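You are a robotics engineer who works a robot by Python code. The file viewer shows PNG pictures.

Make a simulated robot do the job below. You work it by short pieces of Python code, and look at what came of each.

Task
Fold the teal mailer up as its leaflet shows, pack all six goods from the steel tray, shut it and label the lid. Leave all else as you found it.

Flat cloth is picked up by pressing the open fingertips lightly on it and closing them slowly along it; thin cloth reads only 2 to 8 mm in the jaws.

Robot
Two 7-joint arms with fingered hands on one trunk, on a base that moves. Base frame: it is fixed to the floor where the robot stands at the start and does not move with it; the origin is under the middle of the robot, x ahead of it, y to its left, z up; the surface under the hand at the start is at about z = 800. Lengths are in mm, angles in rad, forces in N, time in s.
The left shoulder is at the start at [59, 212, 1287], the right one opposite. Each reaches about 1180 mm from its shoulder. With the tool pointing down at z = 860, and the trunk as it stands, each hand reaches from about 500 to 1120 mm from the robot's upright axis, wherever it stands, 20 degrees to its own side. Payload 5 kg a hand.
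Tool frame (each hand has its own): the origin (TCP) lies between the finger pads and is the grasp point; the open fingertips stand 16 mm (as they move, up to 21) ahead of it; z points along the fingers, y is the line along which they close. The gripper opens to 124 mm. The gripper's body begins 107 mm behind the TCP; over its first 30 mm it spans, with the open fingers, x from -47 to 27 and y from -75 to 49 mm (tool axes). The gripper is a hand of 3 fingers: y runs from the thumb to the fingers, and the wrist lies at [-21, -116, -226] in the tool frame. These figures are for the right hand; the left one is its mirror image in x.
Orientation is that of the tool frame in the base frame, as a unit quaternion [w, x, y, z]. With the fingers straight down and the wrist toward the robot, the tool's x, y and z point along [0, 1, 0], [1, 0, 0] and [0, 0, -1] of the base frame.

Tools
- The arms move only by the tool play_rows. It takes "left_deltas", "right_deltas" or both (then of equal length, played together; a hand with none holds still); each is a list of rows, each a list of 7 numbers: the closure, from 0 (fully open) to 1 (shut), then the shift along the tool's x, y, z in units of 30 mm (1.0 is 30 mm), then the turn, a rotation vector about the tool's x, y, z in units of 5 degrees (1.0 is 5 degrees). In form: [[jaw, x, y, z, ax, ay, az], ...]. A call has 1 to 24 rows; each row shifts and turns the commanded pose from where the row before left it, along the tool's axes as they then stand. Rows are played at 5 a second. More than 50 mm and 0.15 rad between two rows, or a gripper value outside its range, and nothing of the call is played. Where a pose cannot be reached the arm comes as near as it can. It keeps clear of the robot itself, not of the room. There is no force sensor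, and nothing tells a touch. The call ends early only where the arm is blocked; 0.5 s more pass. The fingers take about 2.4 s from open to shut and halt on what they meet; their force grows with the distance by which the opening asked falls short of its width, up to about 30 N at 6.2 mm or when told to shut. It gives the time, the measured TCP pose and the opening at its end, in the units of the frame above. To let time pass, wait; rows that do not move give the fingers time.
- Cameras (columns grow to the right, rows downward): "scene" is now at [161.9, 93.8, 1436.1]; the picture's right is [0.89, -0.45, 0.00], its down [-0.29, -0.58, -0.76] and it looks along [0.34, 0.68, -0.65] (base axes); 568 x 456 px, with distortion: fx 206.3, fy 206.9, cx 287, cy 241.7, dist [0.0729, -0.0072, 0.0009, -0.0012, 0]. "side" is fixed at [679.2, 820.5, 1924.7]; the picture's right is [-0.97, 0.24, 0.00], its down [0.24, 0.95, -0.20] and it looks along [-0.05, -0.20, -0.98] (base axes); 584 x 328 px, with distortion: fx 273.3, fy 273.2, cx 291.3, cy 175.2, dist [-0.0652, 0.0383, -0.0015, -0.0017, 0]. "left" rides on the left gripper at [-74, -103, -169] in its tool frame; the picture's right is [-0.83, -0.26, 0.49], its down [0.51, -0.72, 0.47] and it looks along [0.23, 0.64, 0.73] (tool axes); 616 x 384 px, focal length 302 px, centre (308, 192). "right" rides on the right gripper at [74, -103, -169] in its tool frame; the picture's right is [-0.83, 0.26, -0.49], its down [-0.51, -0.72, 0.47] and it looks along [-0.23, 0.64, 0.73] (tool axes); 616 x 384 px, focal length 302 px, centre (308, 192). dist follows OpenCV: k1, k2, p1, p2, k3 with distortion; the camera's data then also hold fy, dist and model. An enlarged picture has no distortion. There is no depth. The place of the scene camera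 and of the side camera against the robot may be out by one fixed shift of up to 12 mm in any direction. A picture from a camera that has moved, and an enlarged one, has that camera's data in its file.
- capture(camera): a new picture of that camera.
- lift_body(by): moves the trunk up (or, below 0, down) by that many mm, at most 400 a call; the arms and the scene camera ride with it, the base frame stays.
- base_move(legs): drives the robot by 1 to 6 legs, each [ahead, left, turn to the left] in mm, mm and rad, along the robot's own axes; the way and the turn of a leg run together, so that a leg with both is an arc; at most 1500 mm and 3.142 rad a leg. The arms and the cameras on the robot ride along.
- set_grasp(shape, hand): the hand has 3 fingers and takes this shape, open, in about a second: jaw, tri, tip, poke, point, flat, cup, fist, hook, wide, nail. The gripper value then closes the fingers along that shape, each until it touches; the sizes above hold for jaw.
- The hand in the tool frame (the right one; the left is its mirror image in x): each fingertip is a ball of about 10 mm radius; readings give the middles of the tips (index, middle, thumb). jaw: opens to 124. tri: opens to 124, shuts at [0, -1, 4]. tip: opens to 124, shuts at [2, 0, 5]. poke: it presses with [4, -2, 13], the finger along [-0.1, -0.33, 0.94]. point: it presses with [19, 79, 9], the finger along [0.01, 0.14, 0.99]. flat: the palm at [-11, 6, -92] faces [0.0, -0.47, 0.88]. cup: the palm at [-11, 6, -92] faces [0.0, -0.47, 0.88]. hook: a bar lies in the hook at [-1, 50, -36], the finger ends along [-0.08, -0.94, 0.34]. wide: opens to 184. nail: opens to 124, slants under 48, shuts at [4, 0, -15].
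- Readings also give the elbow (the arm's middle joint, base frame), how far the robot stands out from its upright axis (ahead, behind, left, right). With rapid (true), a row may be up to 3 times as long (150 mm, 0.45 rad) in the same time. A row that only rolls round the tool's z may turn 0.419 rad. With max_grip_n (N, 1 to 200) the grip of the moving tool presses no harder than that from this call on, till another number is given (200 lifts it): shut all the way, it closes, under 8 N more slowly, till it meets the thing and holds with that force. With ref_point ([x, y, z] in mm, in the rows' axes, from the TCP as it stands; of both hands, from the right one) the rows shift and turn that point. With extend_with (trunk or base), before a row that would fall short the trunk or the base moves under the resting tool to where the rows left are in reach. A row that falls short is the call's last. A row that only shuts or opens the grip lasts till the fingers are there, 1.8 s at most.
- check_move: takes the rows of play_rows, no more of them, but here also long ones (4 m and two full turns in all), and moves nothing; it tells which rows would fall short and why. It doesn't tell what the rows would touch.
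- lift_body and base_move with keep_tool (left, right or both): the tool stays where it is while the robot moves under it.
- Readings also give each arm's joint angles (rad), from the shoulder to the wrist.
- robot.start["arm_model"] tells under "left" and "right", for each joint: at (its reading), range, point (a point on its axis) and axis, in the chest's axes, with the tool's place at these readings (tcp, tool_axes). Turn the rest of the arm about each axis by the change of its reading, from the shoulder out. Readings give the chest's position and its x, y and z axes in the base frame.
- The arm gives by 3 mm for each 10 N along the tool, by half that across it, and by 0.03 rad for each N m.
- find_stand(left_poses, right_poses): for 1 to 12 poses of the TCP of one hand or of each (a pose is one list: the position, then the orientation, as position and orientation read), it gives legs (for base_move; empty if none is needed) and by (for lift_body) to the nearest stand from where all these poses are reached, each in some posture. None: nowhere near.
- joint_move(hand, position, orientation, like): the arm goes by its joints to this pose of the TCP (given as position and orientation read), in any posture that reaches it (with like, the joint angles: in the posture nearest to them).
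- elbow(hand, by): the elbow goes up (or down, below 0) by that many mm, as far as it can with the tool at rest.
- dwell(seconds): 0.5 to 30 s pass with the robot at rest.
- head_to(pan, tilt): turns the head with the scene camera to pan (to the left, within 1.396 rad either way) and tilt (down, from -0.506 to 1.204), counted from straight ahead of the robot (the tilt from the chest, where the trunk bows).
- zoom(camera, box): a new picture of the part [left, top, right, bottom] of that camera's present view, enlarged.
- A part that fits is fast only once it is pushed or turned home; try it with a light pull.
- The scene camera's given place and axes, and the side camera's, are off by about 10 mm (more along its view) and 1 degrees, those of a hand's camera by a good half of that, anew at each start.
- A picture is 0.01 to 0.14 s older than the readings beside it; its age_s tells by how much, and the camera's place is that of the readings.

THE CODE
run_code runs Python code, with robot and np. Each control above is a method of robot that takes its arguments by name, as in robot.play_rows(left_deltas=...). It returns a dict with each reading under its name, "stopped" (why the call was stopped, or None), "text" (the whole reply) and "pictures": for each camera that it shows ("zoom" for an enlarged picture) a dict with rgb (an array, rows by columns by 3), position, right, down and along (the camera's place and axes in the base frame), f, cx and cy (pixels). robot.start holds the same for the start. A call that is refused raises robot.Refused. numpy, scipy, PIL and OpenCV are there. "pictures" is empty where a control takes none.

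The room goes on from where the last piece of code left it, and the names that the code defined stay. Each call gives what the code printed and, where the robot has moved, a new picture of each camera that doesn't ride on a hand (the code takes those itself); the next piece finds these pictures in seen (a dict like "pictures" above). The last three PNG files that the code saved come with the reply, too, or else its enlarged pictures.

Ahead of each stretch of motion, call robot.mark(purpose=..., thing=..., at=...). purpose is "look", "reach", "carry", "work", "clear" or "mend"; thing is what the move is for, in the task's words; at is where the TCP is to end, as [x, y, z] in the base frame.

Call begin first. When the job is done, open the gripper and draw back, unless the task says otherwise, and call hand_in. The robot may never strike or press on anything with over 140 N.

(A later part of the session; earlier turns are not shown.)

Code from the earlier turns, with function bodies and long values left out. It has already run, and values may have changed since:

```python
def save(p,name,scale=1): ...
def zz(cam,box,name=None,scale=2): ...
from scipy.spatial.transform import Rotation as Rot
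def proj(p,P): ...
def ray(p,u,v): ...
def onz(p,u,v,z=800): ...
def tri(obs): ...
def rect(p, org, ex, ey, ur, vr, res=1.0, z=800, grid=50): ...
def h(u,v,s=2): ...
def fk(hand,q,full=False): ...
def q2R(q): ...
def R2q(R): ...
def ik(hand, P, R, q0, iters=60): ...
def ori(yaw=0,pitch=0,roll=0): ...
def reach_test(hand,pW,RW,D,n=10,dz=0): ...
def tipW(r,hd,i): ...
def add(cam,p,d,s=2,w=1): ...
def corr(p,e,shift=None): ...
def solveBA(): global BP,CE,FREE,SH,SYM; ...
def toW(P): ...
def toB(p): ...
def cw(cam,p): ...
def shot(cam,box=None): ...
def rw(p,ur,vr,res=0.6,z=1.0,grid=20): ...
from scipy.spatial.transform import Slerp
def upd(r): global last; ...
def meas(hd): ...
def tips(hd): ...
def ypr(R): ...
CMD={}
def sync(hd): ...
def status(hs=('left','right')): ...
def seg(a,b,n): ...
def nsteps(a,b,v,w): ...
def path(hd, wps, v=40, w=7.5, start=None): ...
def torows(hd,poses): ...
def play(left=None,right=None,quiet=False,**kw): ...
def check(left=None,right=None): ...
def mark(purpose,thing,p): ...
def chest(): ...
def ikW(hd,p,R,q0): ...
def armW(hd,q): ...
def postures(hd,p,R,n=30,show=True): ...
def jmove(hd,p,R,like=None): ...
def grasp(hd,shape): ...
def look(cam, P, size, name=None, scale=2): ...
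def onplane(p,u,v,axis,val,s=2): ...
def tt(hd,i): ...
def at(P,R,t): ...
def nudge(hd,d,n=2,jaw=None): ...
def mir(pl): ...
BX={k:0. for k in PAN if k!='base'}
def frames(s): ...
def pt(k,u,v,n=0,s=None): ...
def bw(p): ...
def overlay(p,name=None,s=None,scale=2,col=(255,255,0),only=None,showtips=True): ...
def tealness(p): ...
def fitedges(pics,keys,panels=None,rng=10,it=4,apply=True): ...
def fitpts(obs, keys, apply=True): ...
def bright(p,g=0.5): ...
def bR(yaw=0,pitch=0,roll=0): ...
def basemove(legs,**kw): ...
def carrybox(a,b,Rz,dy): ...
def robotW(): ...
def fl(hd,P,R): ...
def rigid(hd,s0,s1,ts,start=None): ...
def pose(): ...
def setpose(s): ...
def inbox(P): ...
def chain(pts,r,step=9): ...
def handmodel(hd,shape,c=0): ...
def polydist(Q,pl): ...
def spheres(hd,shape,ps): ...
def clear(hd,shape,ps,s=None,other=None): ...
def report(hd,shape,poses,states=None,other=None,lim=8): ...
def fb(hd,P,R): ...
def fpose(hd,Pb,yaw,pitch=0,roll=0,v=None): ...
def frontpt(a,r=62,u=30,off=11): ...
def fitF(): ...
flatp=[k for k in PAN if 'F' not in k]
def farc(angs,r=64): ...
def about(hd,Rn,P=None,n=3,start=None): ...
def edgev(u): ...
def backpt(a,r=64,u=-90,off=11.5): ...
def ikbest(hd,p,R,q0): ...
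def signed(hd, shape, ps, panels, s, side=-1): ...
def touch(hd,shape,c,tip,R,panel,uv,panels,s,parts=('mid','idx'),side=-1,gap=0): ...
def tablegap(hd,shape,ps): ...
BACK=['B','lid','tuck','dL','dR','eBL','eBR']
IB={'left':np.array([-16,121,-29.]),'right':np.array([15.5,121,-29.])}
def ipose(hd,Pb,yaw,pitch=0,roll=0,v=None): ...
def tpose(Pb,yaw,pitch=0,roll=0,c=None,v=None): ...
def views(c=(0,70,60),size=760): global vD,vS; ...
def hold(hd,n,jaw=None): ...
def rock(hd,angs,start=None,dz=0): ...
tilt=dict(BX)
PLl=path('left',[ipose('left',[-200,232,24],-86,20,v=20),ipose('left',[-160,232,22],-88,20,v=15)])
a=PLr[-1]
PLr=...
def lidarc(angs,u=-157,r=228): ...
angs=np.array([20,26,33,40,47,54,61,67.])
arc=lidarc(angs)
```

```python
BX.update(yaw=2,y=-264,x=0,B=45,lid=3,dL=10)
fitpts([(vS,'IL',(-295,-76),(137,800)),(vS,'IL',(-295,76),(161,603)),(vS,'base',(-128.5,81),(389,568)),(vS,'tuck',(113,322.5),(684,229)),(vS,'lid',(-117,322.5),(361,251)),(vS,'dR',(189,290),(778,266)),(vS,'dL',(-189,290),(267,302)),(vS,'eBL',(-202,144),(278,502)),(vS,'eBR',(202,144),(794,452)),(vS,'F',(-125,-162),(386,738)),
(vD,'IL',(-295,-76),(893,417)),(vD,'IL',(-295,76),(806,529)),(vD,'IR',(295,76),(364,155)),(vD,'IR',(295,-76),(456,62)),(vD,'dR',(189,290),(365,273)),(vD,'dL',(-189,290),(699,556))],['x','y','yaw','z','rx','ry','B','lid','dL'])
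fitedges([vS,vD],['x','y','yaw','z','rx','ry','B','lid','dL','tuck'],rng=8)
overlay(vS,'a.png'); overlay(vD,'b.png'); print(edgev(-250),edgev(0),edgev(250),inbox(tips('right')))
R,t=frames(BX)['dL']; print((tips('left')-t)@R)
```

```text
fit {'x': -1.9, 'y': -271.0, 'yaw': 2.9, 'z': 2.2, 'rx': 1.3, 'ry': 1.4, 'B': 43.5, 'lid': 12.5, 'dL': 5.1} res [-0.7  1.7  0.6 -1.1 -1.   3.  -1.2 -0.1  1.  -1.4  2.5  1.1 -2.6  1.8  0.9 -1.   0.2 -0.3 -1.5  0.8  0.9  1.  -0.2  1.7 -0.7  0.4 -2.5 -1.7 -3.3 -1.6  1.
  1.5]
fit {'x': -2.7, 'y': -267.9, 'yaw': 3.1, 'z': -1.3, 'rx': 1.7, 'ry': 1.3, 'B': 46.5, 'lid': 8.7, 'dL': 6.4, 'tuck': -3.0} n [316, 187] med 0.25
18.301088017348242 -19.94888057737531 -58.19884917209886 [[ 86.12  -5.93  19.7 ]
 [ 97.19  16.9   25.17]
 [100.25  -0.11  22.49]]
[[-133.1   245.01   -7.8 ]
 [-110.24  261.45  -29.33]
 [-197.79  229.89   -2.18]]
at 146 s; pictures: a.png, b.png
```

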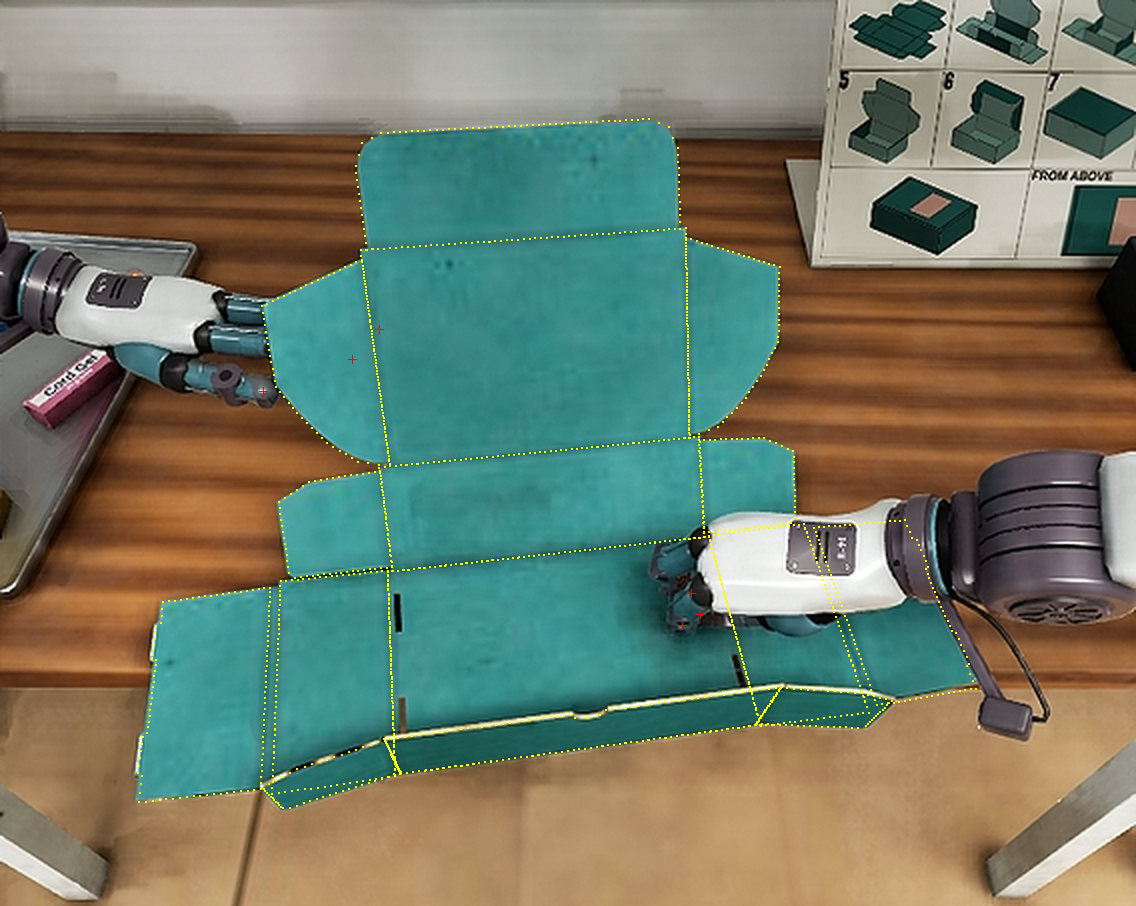

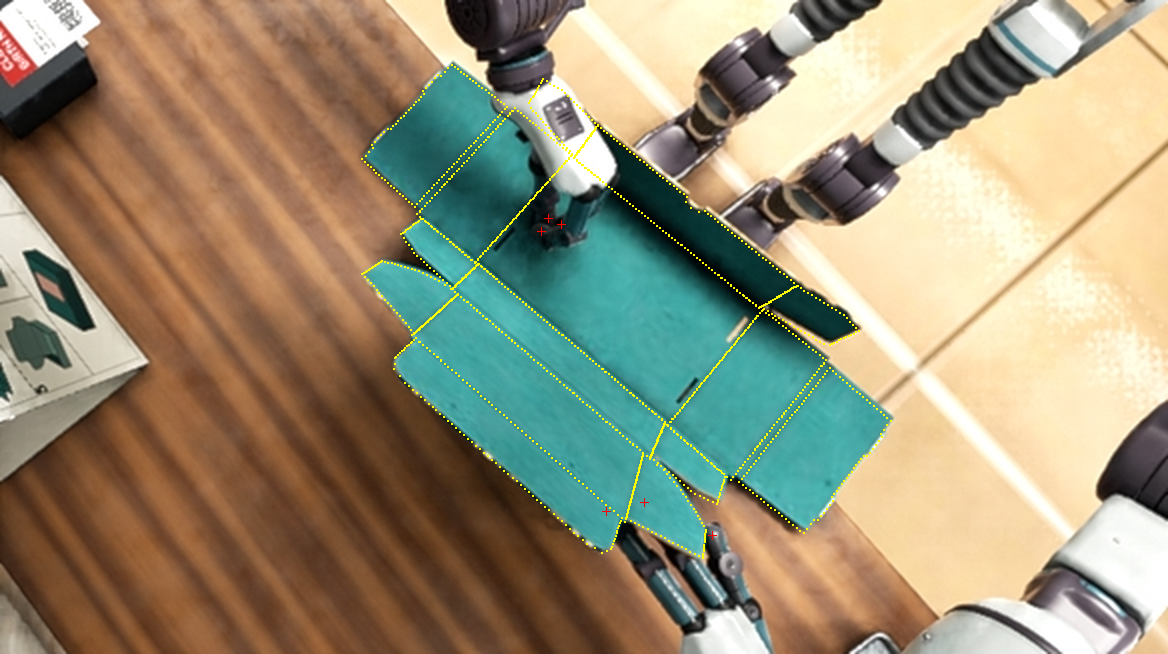

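```python
BX.update(z=0,rx=0,ry=0,tuck=0,y=-268.5,x=-2.3,yaw=3.0)
def lidarc(angs,u=-150,r=232,yw=lambda a:-92-6*min(1,a/70)):
    return [touch('left','flat',0,IB['left'],bR(yw(a),np.interp(a,[15,35,60,100],[22,33,33,22]),0),'dL',(u,r),BACK,{**BX,'B':a,'lid':0,'dL':0},parts=('idx',))[0] for a in angs]
arc=lidarc([44,37,30,24,20],u=-145,r=240,yw=lambda a:-101)
report('left','flat',arc,[{'B':a,'lid':0,'dL':0} for a in[44,37,30,24,20]],lim=14); print(inbox(CMD['left'][0]),[inbox(a[0]).round() for a in arc])
mark('mend','teal mailer',bw([-32,-85,56]))
play(left=path('left',[arc[0]],v=15)+arc[1:])
BX.update(B=18,lid=0,dL=3); views(); fitedges([vS,vD],['x','y','yaw','B','lid','dL'],rng=12); overlay(vS,'a.png'); overlay(vD,'b.png')
```

```text
left 5 rows: idx-dL 0@2, mid-dL 6@4, th-dL 10@0
[-210.88  223.28   41.72] [array([-226.,  236.,   12.]), array([-226.,  248.,   -4.]), array([-230.,  260.,  -20.]), array([-235.,  268.,  -34.]), array([-238.,  273.,  -43.])]
left p [-255.6   -9.4  -43. ] ypr [-98.3  24.7   0.1] err [-1.5 -0.8  0.4] [ 0.1  0.  -0.2] w 0.0 flat elb [-434. -392.  192.] q [ 1.15  0.47 -0.38  0.77  1.67 -1.64 -1.74]
   tips [[-163.6, -39.1, 34.4], [-145.9, -9.7, 33.8], [-225.5, -64.8, 38.6]] tool [[-16.1, 118.9, -30.5], [15.5, 130.8, -24.3], [-50.4, 68.4, -58.4]]
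fit {'x': -1.8, 'y': -274.0, 'yaw': 5.7, 'B': 18.7, 'lid': -0.7, 'dL': 1.9} n [351, 219] med 0.45
at 148 s; pictures: scene, side, a.png, b.png
```

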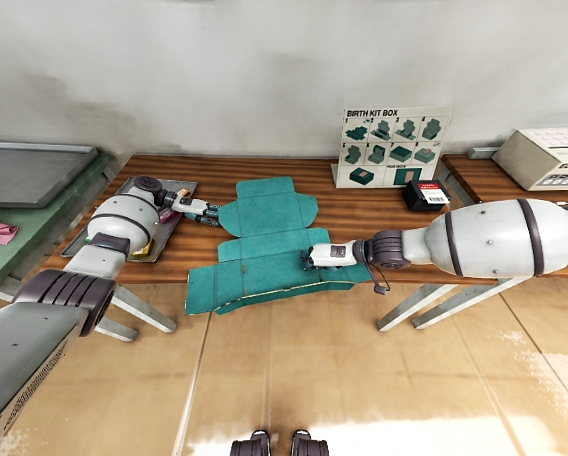

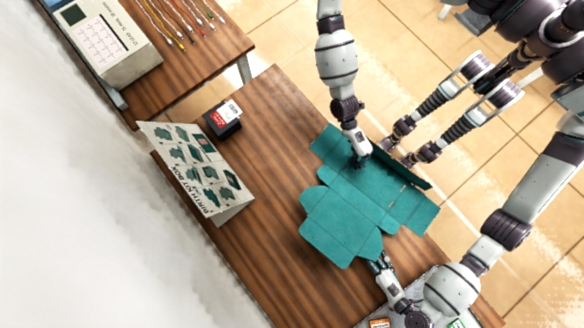

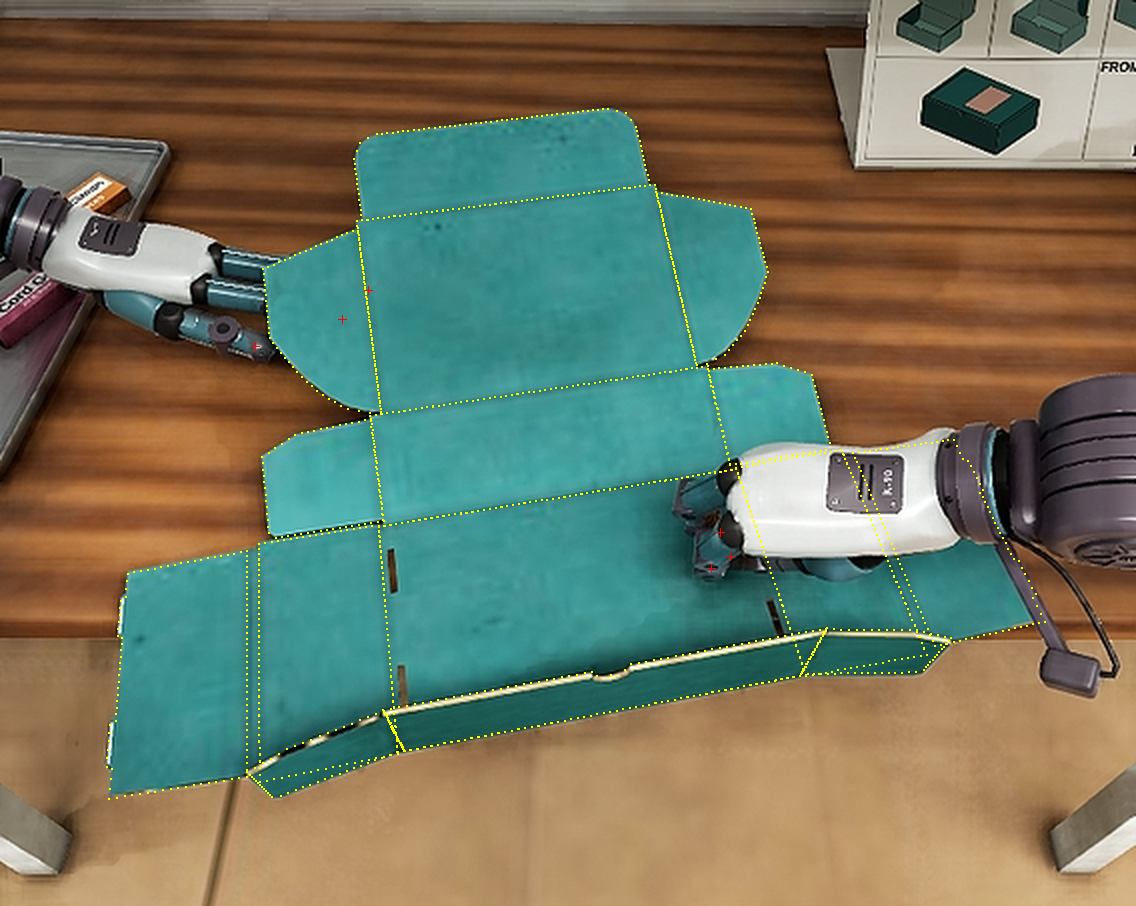

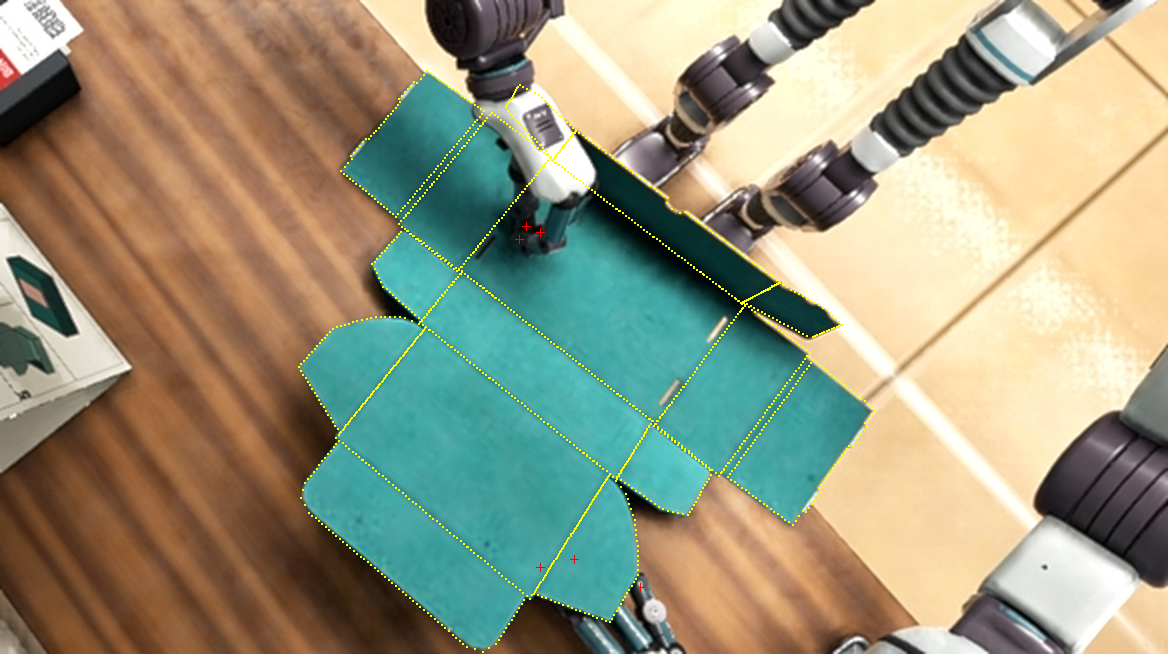

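```python
PLr=path('right',[(CMD['right'][0]+[0,0,20],None,None,10),tpose([80,-15,90],65,16,-10,0.9),tpose([10,-70,120],20,8,0,0.6),tpose([-32,-87,100],0,5,0,0.55),tpose([-32,-85.5,56],0,5,0,0.8,12)])
PLr+=[(PLr[-1][0],PLr[-1][1],1.0)]
report('right','jaw',PLr[3:-3],lim=12); check(right=PLr)
play(right=PLr,max_grip_n=25)
views(); fitedges([vS,vD],['x','y','yaw','B','lid','dL'],rng=12); overlay(vD,'b.png')
```

```text
right 12 rows: th-F 10@5
right hand would fall short: row 11 (row 11: joint 4 at its end (1 is at the shoulder); short by 9.0 mm and 0.052 rad; another posture of the arm reaches the last pose; with extend_with the robot looks for a place from which the rows are in reach)
right fingertips at the last pose, as now bent (base frame): [[205.0, 672.0, 852.0], [217.0, 649.0, 854.0], [203.0, 657.0, 855.0]]
right p [ -25.  -363.1   55.9] ypr [ 5.9  5.  -0.2] err [ 0.2 -0.9 -0.1] [-0.  -0.2  0.2] w 2.1 jaw elb [ 451. -473.  259.] q [ 1.38  0.65 -1.66  2.44  0.19 -1.63  1.53]
   tips [[-34.3, -354.8, 52.5], [-10.8, -352.8, 53.0], [-23.7, -372.5, 53.3]] tool [[8.4, 8.8, 4.2], [-15.2, 8.5, 3.7], [-0.3, -9.7, 1.8]]
fit {'x': -1.4, 'y': -271.9, 'yaw': 5.9, 'B': 17.7, 'lid': 0.1, 'dL': 2.5} n [285, 315] med 0.49
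at 153 s; pictures: scene, side, b.png
```

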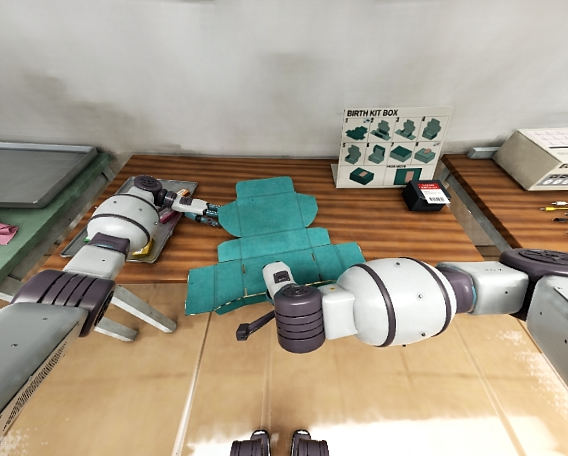

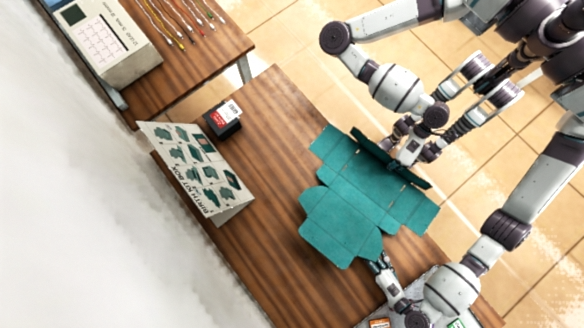

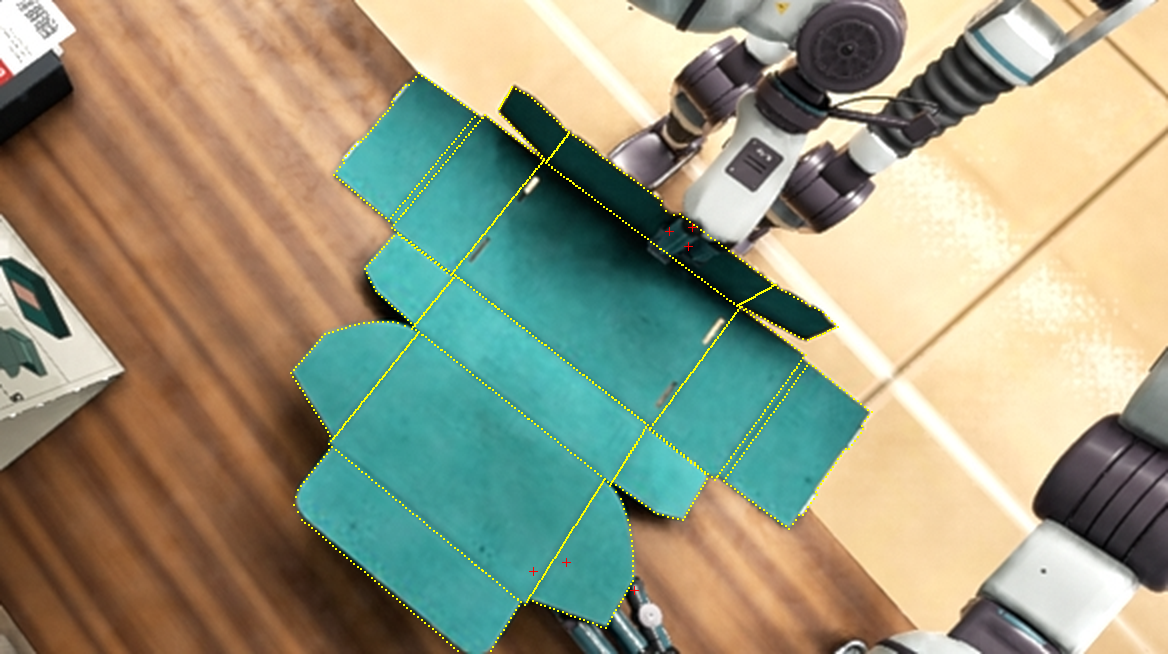

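```python
def check(left=None,right=None):
    P={k:list(v) for k,v in(('left',left),('right',right)) if v}
    n=max(len(v) for v in P.values())
    for k in P: P[k]+=[P[k][-1]]*(n-len(P[k]))
    idx=sorted(set(np.round(np.linspace(0,n-1,min(n,24))).astype(int)))
    r=robot.check_move(**{k+'_deltas':torows(k,[v[i] for i in idx]) for k,v in P.items()})
    ok='every row is in reach' in r['text']
    if not ok: print([l for l in r['text'].split('\n') if 'fingertips' not in l],'rows',n)
    return ok
s0=np.array(pose()); s1=np.array([-2,-231,-5.64]); s2=s1+[0,0,-0.8]
ts=[.08,.2,.35,.5,.65,.8,.92,1]
PLr=rigid('right',s0,s2,ts); PLr=[(p+[0,0,z],R,j) for (p,R,j),z in zip(PLr,[1,2,3,3,3,3,2,0])]
setpose(s1); fin=lidarc([19],u=-150,r=236)[0]
cur=(*CMD['left'],0); sl=Slerp([0,1],Rot.from_matrix([cur[1],fin[1]])); PLl=[(cur[0]+(fin[0]-cur[0])*t,sl(t).as_matrix(),0) for t in ts]
mark('mend','teal mailer',PLr[-1][0])
if check(left=PLl+lidarc([30,60,90,127]),right=PLr):
    play(left=PLl,right=PLr)
    views(); fitedges([vS,vD],['x','y','yaw','B','lid','dL'],rng=14); overlay(vD,'b.png'); print(edgev(-250),edgev(0),edgev(250)); R,t=frames(BX)['dL']; print((tips('left')-t)@R)
```

```text
['left hand would fall short: row 8 (row 8: the arm is stretched; short by 7.0 mm and 0.0 rad; another posture of the arm reaches the last pose; with extend_with the robot looks for a place from which the rows are in reach)'] rows 12
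at 153 s; pictures: scene, side
```

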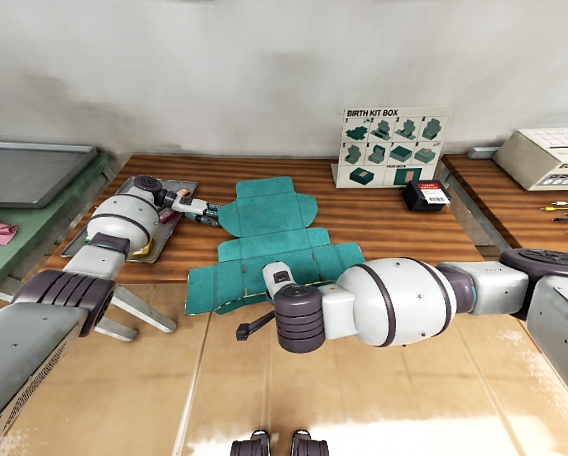

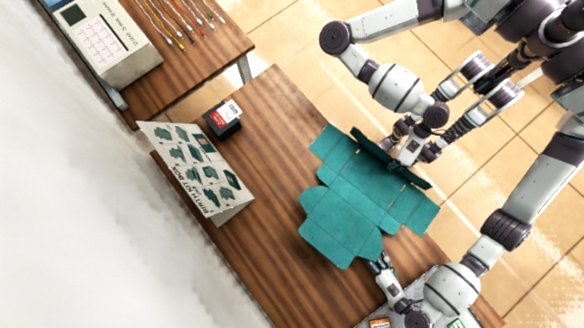

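```python
def lidarc(angs,u=-150,r=226,yw=lambda a:np.interp(a,[20,90],[-83,-98])):
    return [touch('left','flat',0,IB['left'],bR(yw(a),np.interp(a,[15,35,60,100],[22,32,30,20]),0),'dL',(u,r),BACK,{**BX,'B':a,'lid':0,'dL':0},parts=('idx',))[0] for a in angs]
fin=lidarc([19])[0]; sl=Slerp([0,1],Rot.from_matrix([cur[1],fin[1]])); PLl=[(cur[0]+(fin[0]-cur[0])*t,sl(t).as_matrix(),0) for t in ts]
if check(left=PLl+lidarc([30,45,60,75,90,110,127]),right=PLr):
    play(left=PLl,right=PLr)
    views(); fitedges([vS,vD],['x','y','yaw','B','lid','dL'],rng=14); overlay(vD,'b.png'); print(edgev(-250),edgev(0),edgev(250)); R,t=frames(BX)['dL']; print((tips('left')-t)@R)
```

```text
left p [-228.    21.   -51.2] ypr [-88.6  24.1  -0.1] err [ 0.1 -1.8  0.7] [-0.1 -0.1 -0. ] w 0.1 flat elb [-422. -396.  185.] q [ 1.13  0.44 -0.35  0.79  1.63 -1.48 -1.64]
   tips [[-132.5, 5.6, 25.5], [-118.9, 39.2, 24.3], [-188.2, -28.4, 30.1]] tool [[-17.7, 118.1, -31.2], [15.5, 130.8, -24.3], [-50.4, 68.4, -58.4]]
right p [ -45.4 -315.3   56.1] ypr [-6.6  5.  -0. ] err [-0.8 -1.2  0.1] [-0.  -0.   0.2] w 2.0 jaw elb [ 401. -450.  235.] q [ 1.36  0.52 -1.58  2.31  0.23 -1.79  1.64]
   tips [[-52.1, -307.1, 52.9], [-29.7, -307.9, 52.9], [-46.2, -324.8, 53.5]] tool [[7.6, 7.1, 3.8], [-14.8, 8.8, 4.0], [-0.3, -9.7, 1.8]]
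fit {'x': -6.8, 'y': -230.9, 'yaw': -4.3, 'B': 19.1, 'lid': -1.0, 'dL': 3.8} n [259, 296] med 0.52
-50.38881099520258 -56.15154345314565 -61.914275911088716
[[-141.61  226.81  -25.11]
 [-129.78  259.2   -36.17]
 [-195.56  192.04  -12.46]]
at 156 s; pictures: scene, side, b.png
```

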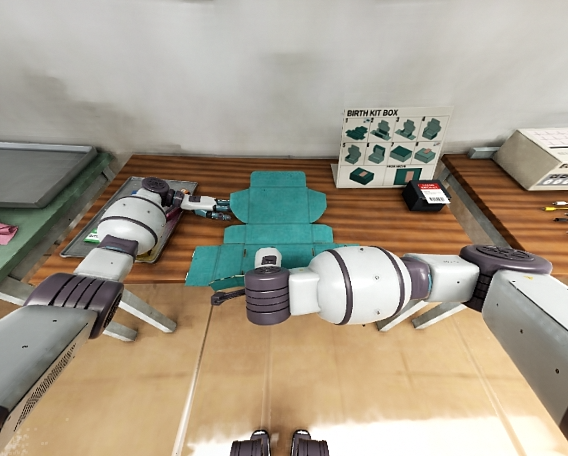

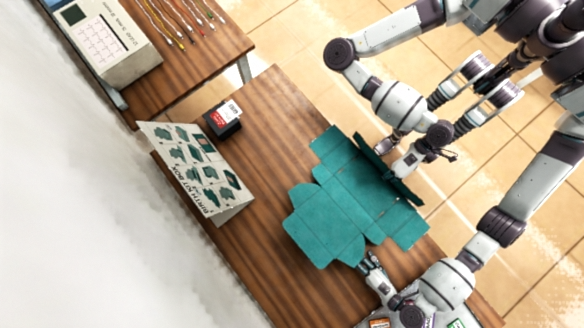

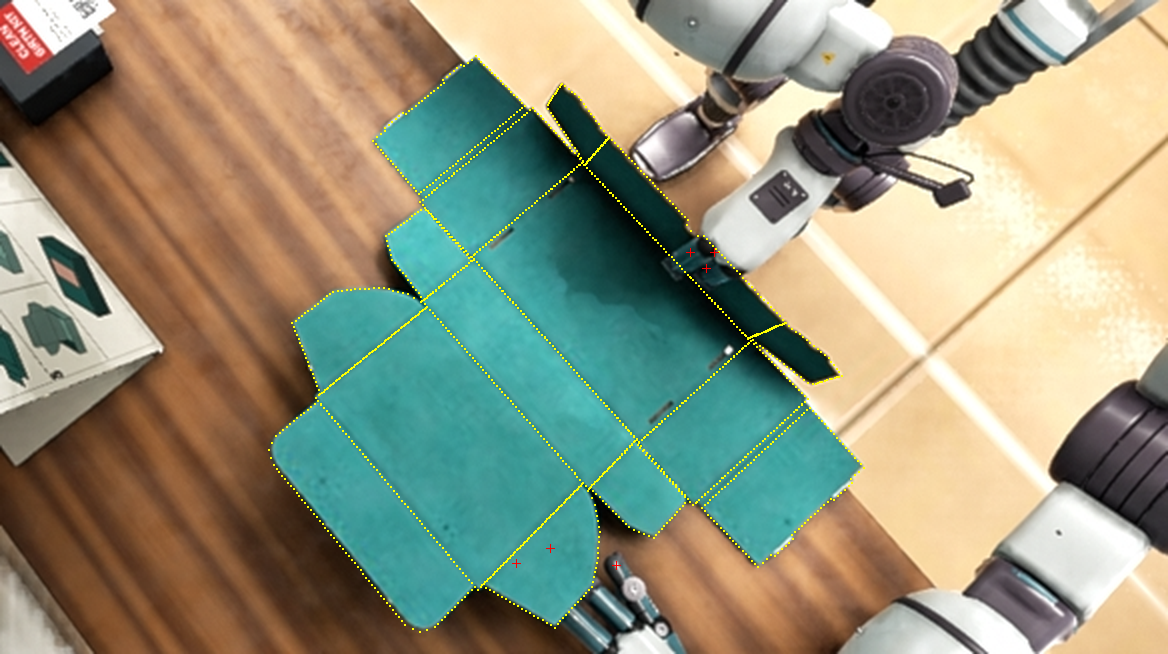

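```python
JT=np.array([-3.5,71.5,4.7])
def jpose(hd,Pb,yaw,pitch=0,roll=0,c=0,v=None,tip=None):
    R=bR(yaw,pitch,roll); t=np.array(JT if tip is None else tip,float)*([1,1,1] if hd=='right' or tip is not None else [-1,1,1]); return (at(bw(Pb),R,t),R,c,v)
PLr=path('right',[(CMD['right'][0],None,0.7),jpose('right',[-62,-10,40],0,13,0,0.0),jpose('right',[-62,-10,18],0,15,0,0,12),jpose('right',[-62,-10,5],0,15,0,0,4)])
angs=np.r_[np.arange(26,128,7.)]; arc=lidarc(angs)
report('right','jaw',PLr[3:],lim=10); report('right','jaw',[PLr[-1]]*len(angs),[{'B':a-4,'lid':9} for a in angs],lim=15,other=('left','flat',arc))
if check(right=PLr):
    mark('reach','base of the mailer',PLr[-1][0]); play(right=PLr,max_grip_n=200); print(inbox(tips('right')))
    views(); fitedges([vS,vD],['x','y','yaw','B','lid','dL'],rng=10); overlay(shot('right'),'b.png')
```

```text
right 17 rows: idx-base -9@16, mid-base -9@16, idx-table -7@16, mid-table -7@16, palm-F -1@16
right 15 rows: idx-base -9@0, mid-base -9@0, idx-table -7@0, mid-table -7@0, palm-F -1@0
right p [ -77.3 -308.    -3.2] ypr [-4.4 16.3 -0.2] err [ 0.9 -2.   5.8] [ 1.3 -0.3 -0.1] w 116.5 jaw elb [ 370. -451.  206.] q [ 1.31  0.45 -1.75  2.2  -0.1  -1.74  1.7 ]
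   tips [[-81.7, -238.7, 12.6], [-56.5, -238.5, 14.4], [-82.5, -375.9, -25.2]] tool [[9.7, 70.5, 4.1], [-15.4, 73.0, 3.1], [0.0, -71.5, 2.0]]
[[ -74.11  -13.38   12.61]
 [ -49.01  -11.32   14.36]
 [ -64.56 -150.29  -25.18]]
fit {'x': -5.0, 'y': -232.1, 'yaw': -4.2, 'B': 19.0, 'lid': -0.9, 'dL': 3.2} n [305, 231] med 0.36
at 167 s; pictures: scene, side, b.png
```

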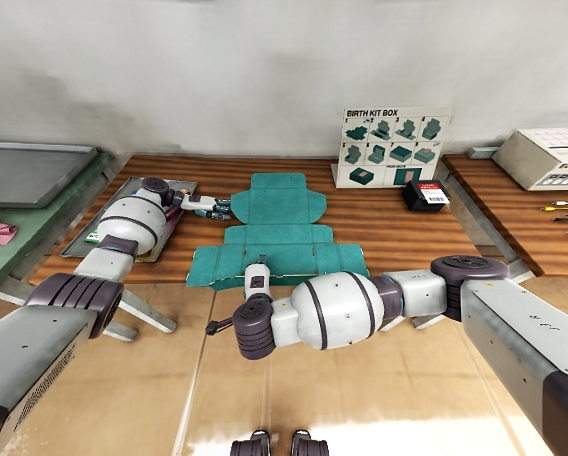

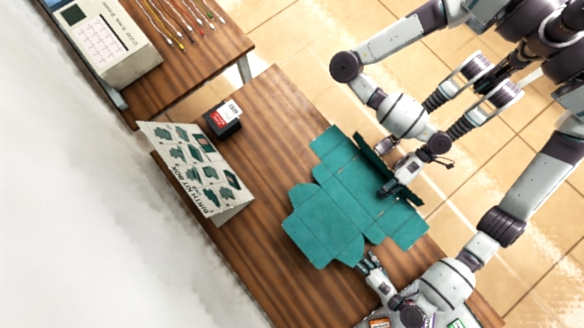

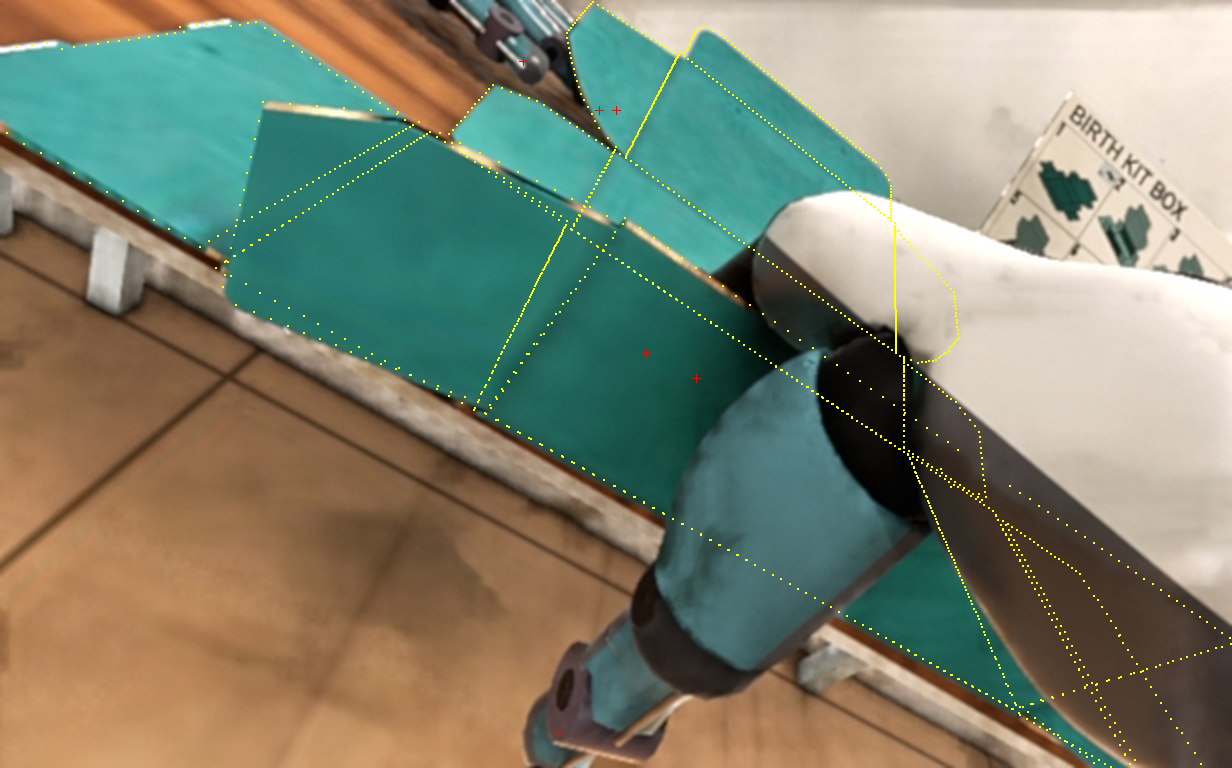

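```python
angs=np.r_[np.arange(25,84,7.)]; arc=lidarc(angs); mark('work','back wall and lid of the mailer',lidarc([125])[0][0])
play(left=path('left',[arc[0]],v=15)+arc[1:],right=nudge('right',[0,0,-2.5],1))
BX.update(B=72,lid=9,dL=6); views((0,70,140),800); fitedges([vS,vD],['x','y','yaw'],panels=['SL','IL','SR','IR'],rng=14); overlay(vS,'a.png'); overlay(vD,'b.png'); vR=shot('right'); overlay(vR,'c.png')
```

```text
left p [-240.4  -76.1   65.6] ypr [-100.    24.7    0.2] err [-0.8 -2.6  0.1] [0.2 0.1 0.4] w 119.0 flat elb [-498. -457.  174.] q [ 0.99  0.6  -0.32  1.28  1.76 -1.63 -1.41]
   tips [[-150.9, -108.0, 145.9], [-130.7, -79.8, 142.3], [-211.9, -132.5, 147.1]] tool [[-15.8, 118.6, -34.0], [15.5, 130.8, -24.3], [-50.4, 68.4, -58.4]]
right p [ -78.6 -306.9   -4.5] ypr [-4.7 17.1 -0.3] err [-0.5 -0.9  7. ] [ 2.1 -0.5 -0.5] w 116.0 jaw elb [ 369. -450.  207.] q [ 1.31  0.44 -1.77  2.19 -0.12 -1.74  1.71]
   tips [[-80.8, -236.1, 12.3], [-57.0, -238.3, 11.8], [-84.2, -374.5, -27.4]] tool [[8.1, 72.2, 4.6], [-15.8, 71.9, 5.2], [0.0, -71.5, 2.0]]
fit {'x': -5.3, 'y': -230.8, 'yaw': -4.2} n [84, 108] med 0.95
at 175 s; pictures: scene, side, a.png, b.png, c.png
```

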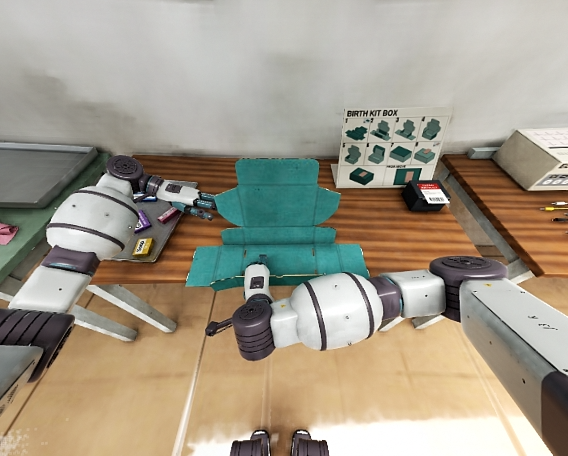

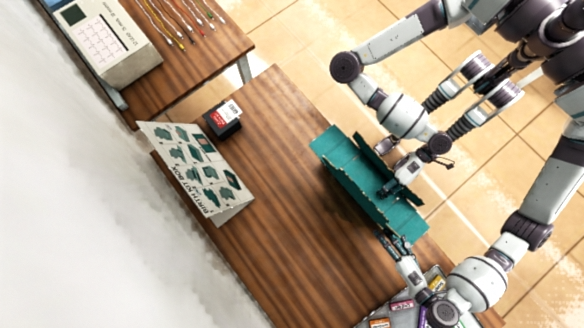

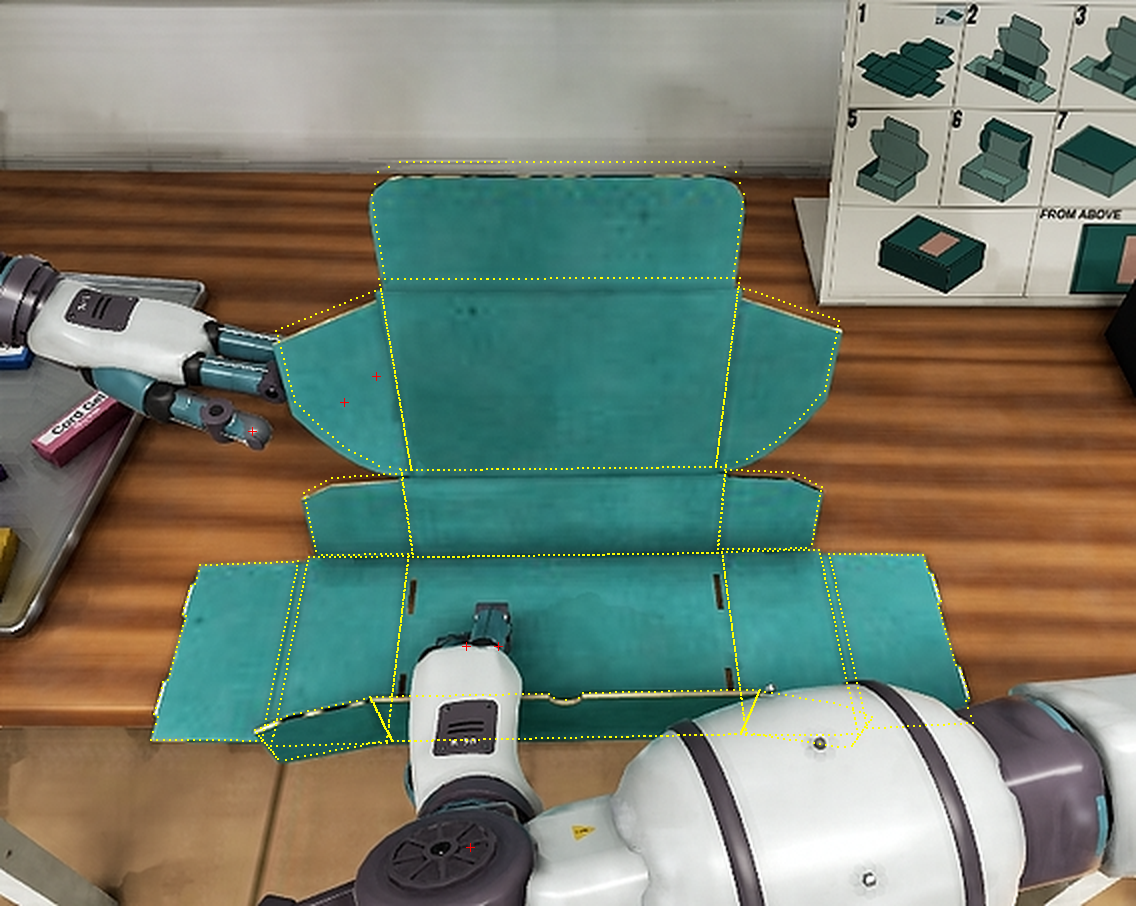

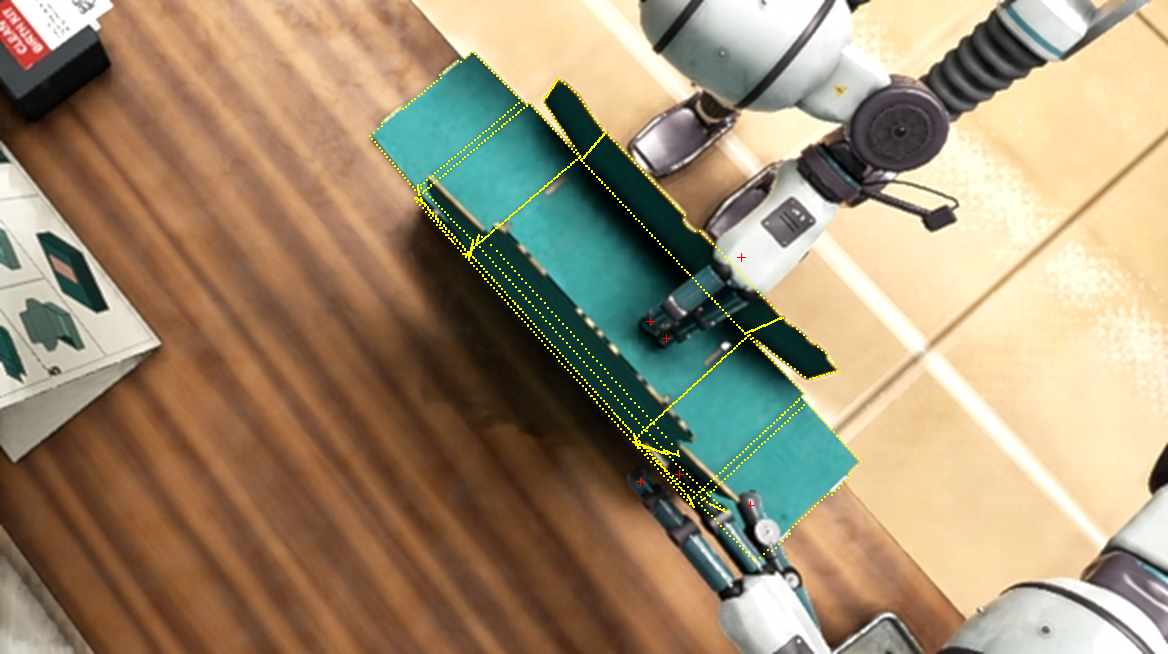

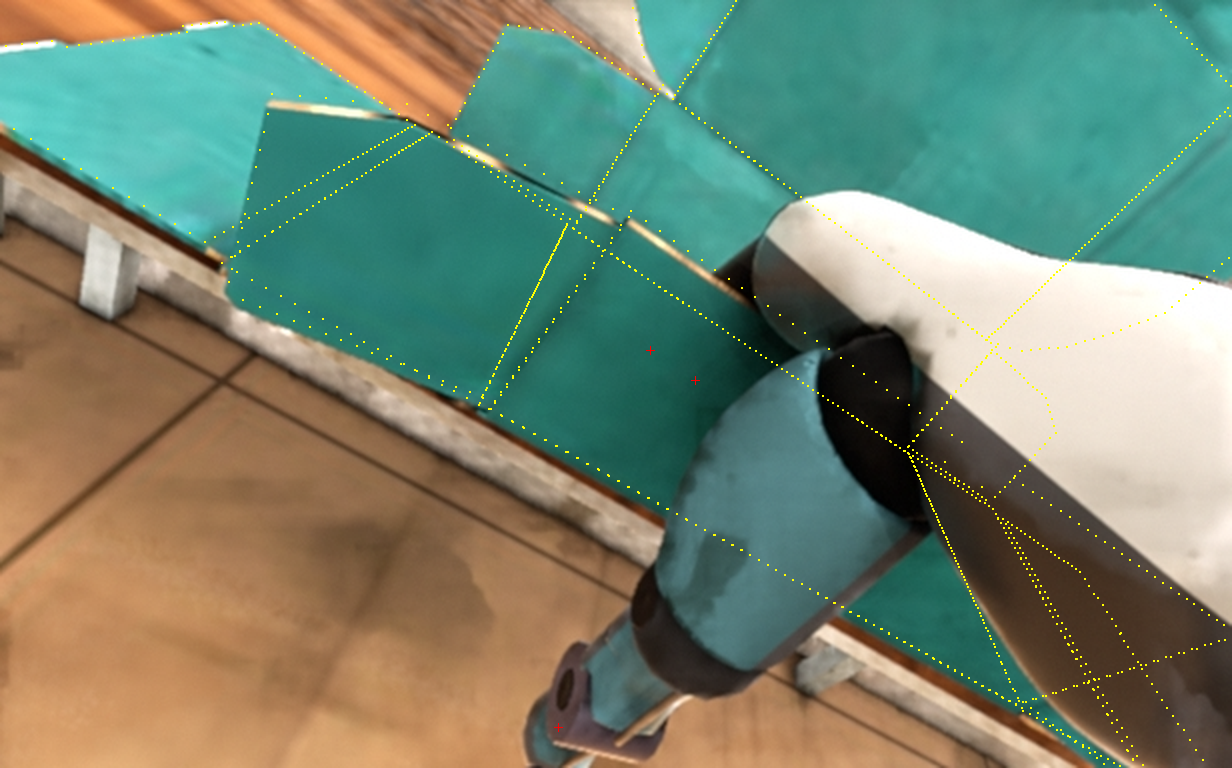

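```python
angs=np.array([87,94,101,108,115,122,127,130.]); arc=lidarc(angs)
report('right','jaw',[(*meas('right'),0)]*len(angs),[{'B':a-7,'lid':12} for a in angs],lim=25,other=('left','flat',arc))
play(left=arc); status(('right',))
BX.update(B=122,lid=12,dL=6); views((0,20,140),800); fitedges([vS,vD],['x','y','yaw'],panels=['SL','IL','SR','IR'],rng=14); overlay(vS,'a.png'); overlay(vD,'b.png'); vR=shot('right'); overlay(vR,'c.png')
```

```text
right 8 rows: idx-base -2@0, mid-base -2@0, idx-table -0@0, mid-table -0@0, palm-F 1@0, idx-F 21@0, mid-lid 23@7
left p [-253.8 -187.3   52.8] ypr [-102.    20.3   -0.2] err [-0.7 -2.1  1.7] [-0.2 -0.2  0.1] w 119.0 flat elb [-555. -546.  155.] q [ 0.74  0.73 -0.26  1.63  1.77 -1.58 -1.32]
   tips [[-160.1, -222.9, 120.2], [-138.8, -195.9, 120.9], [-221.4, -245.5, 131.4]] tool [[-15.4, 116.3, -28.9], [15.5, 130.8, -24.3], [-50.4, 68.4, -58.4]]
right p [ -78.5 -306.5   -4.1] ypr [-4.7 17.  -0.4] err [-0.4 -0.5  7.4] [ 2.  -0.6 -0.5] w 116.0 jaw elb [ 366. -447.  208.] q [ 1.31  0.44 -1.77  2.19 -0.12 -1.75  1.71]
   tips [[-80.8, -235.7, 12.5], [-58.1, -238.2, 12.4], [-84.0, -374.1, -26.9]] tool [[8.1, 72.2, 4.6], [-14.7, 71.6, 4.7], [0.0, -71.5, 2.0]]
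fit {'x': -5.5, 'y': -232.1, 'yaw': -4.2} n [102, 95] med 0.54
at 185 s; pictures: scene, side, a.png, b.png, c.png
```

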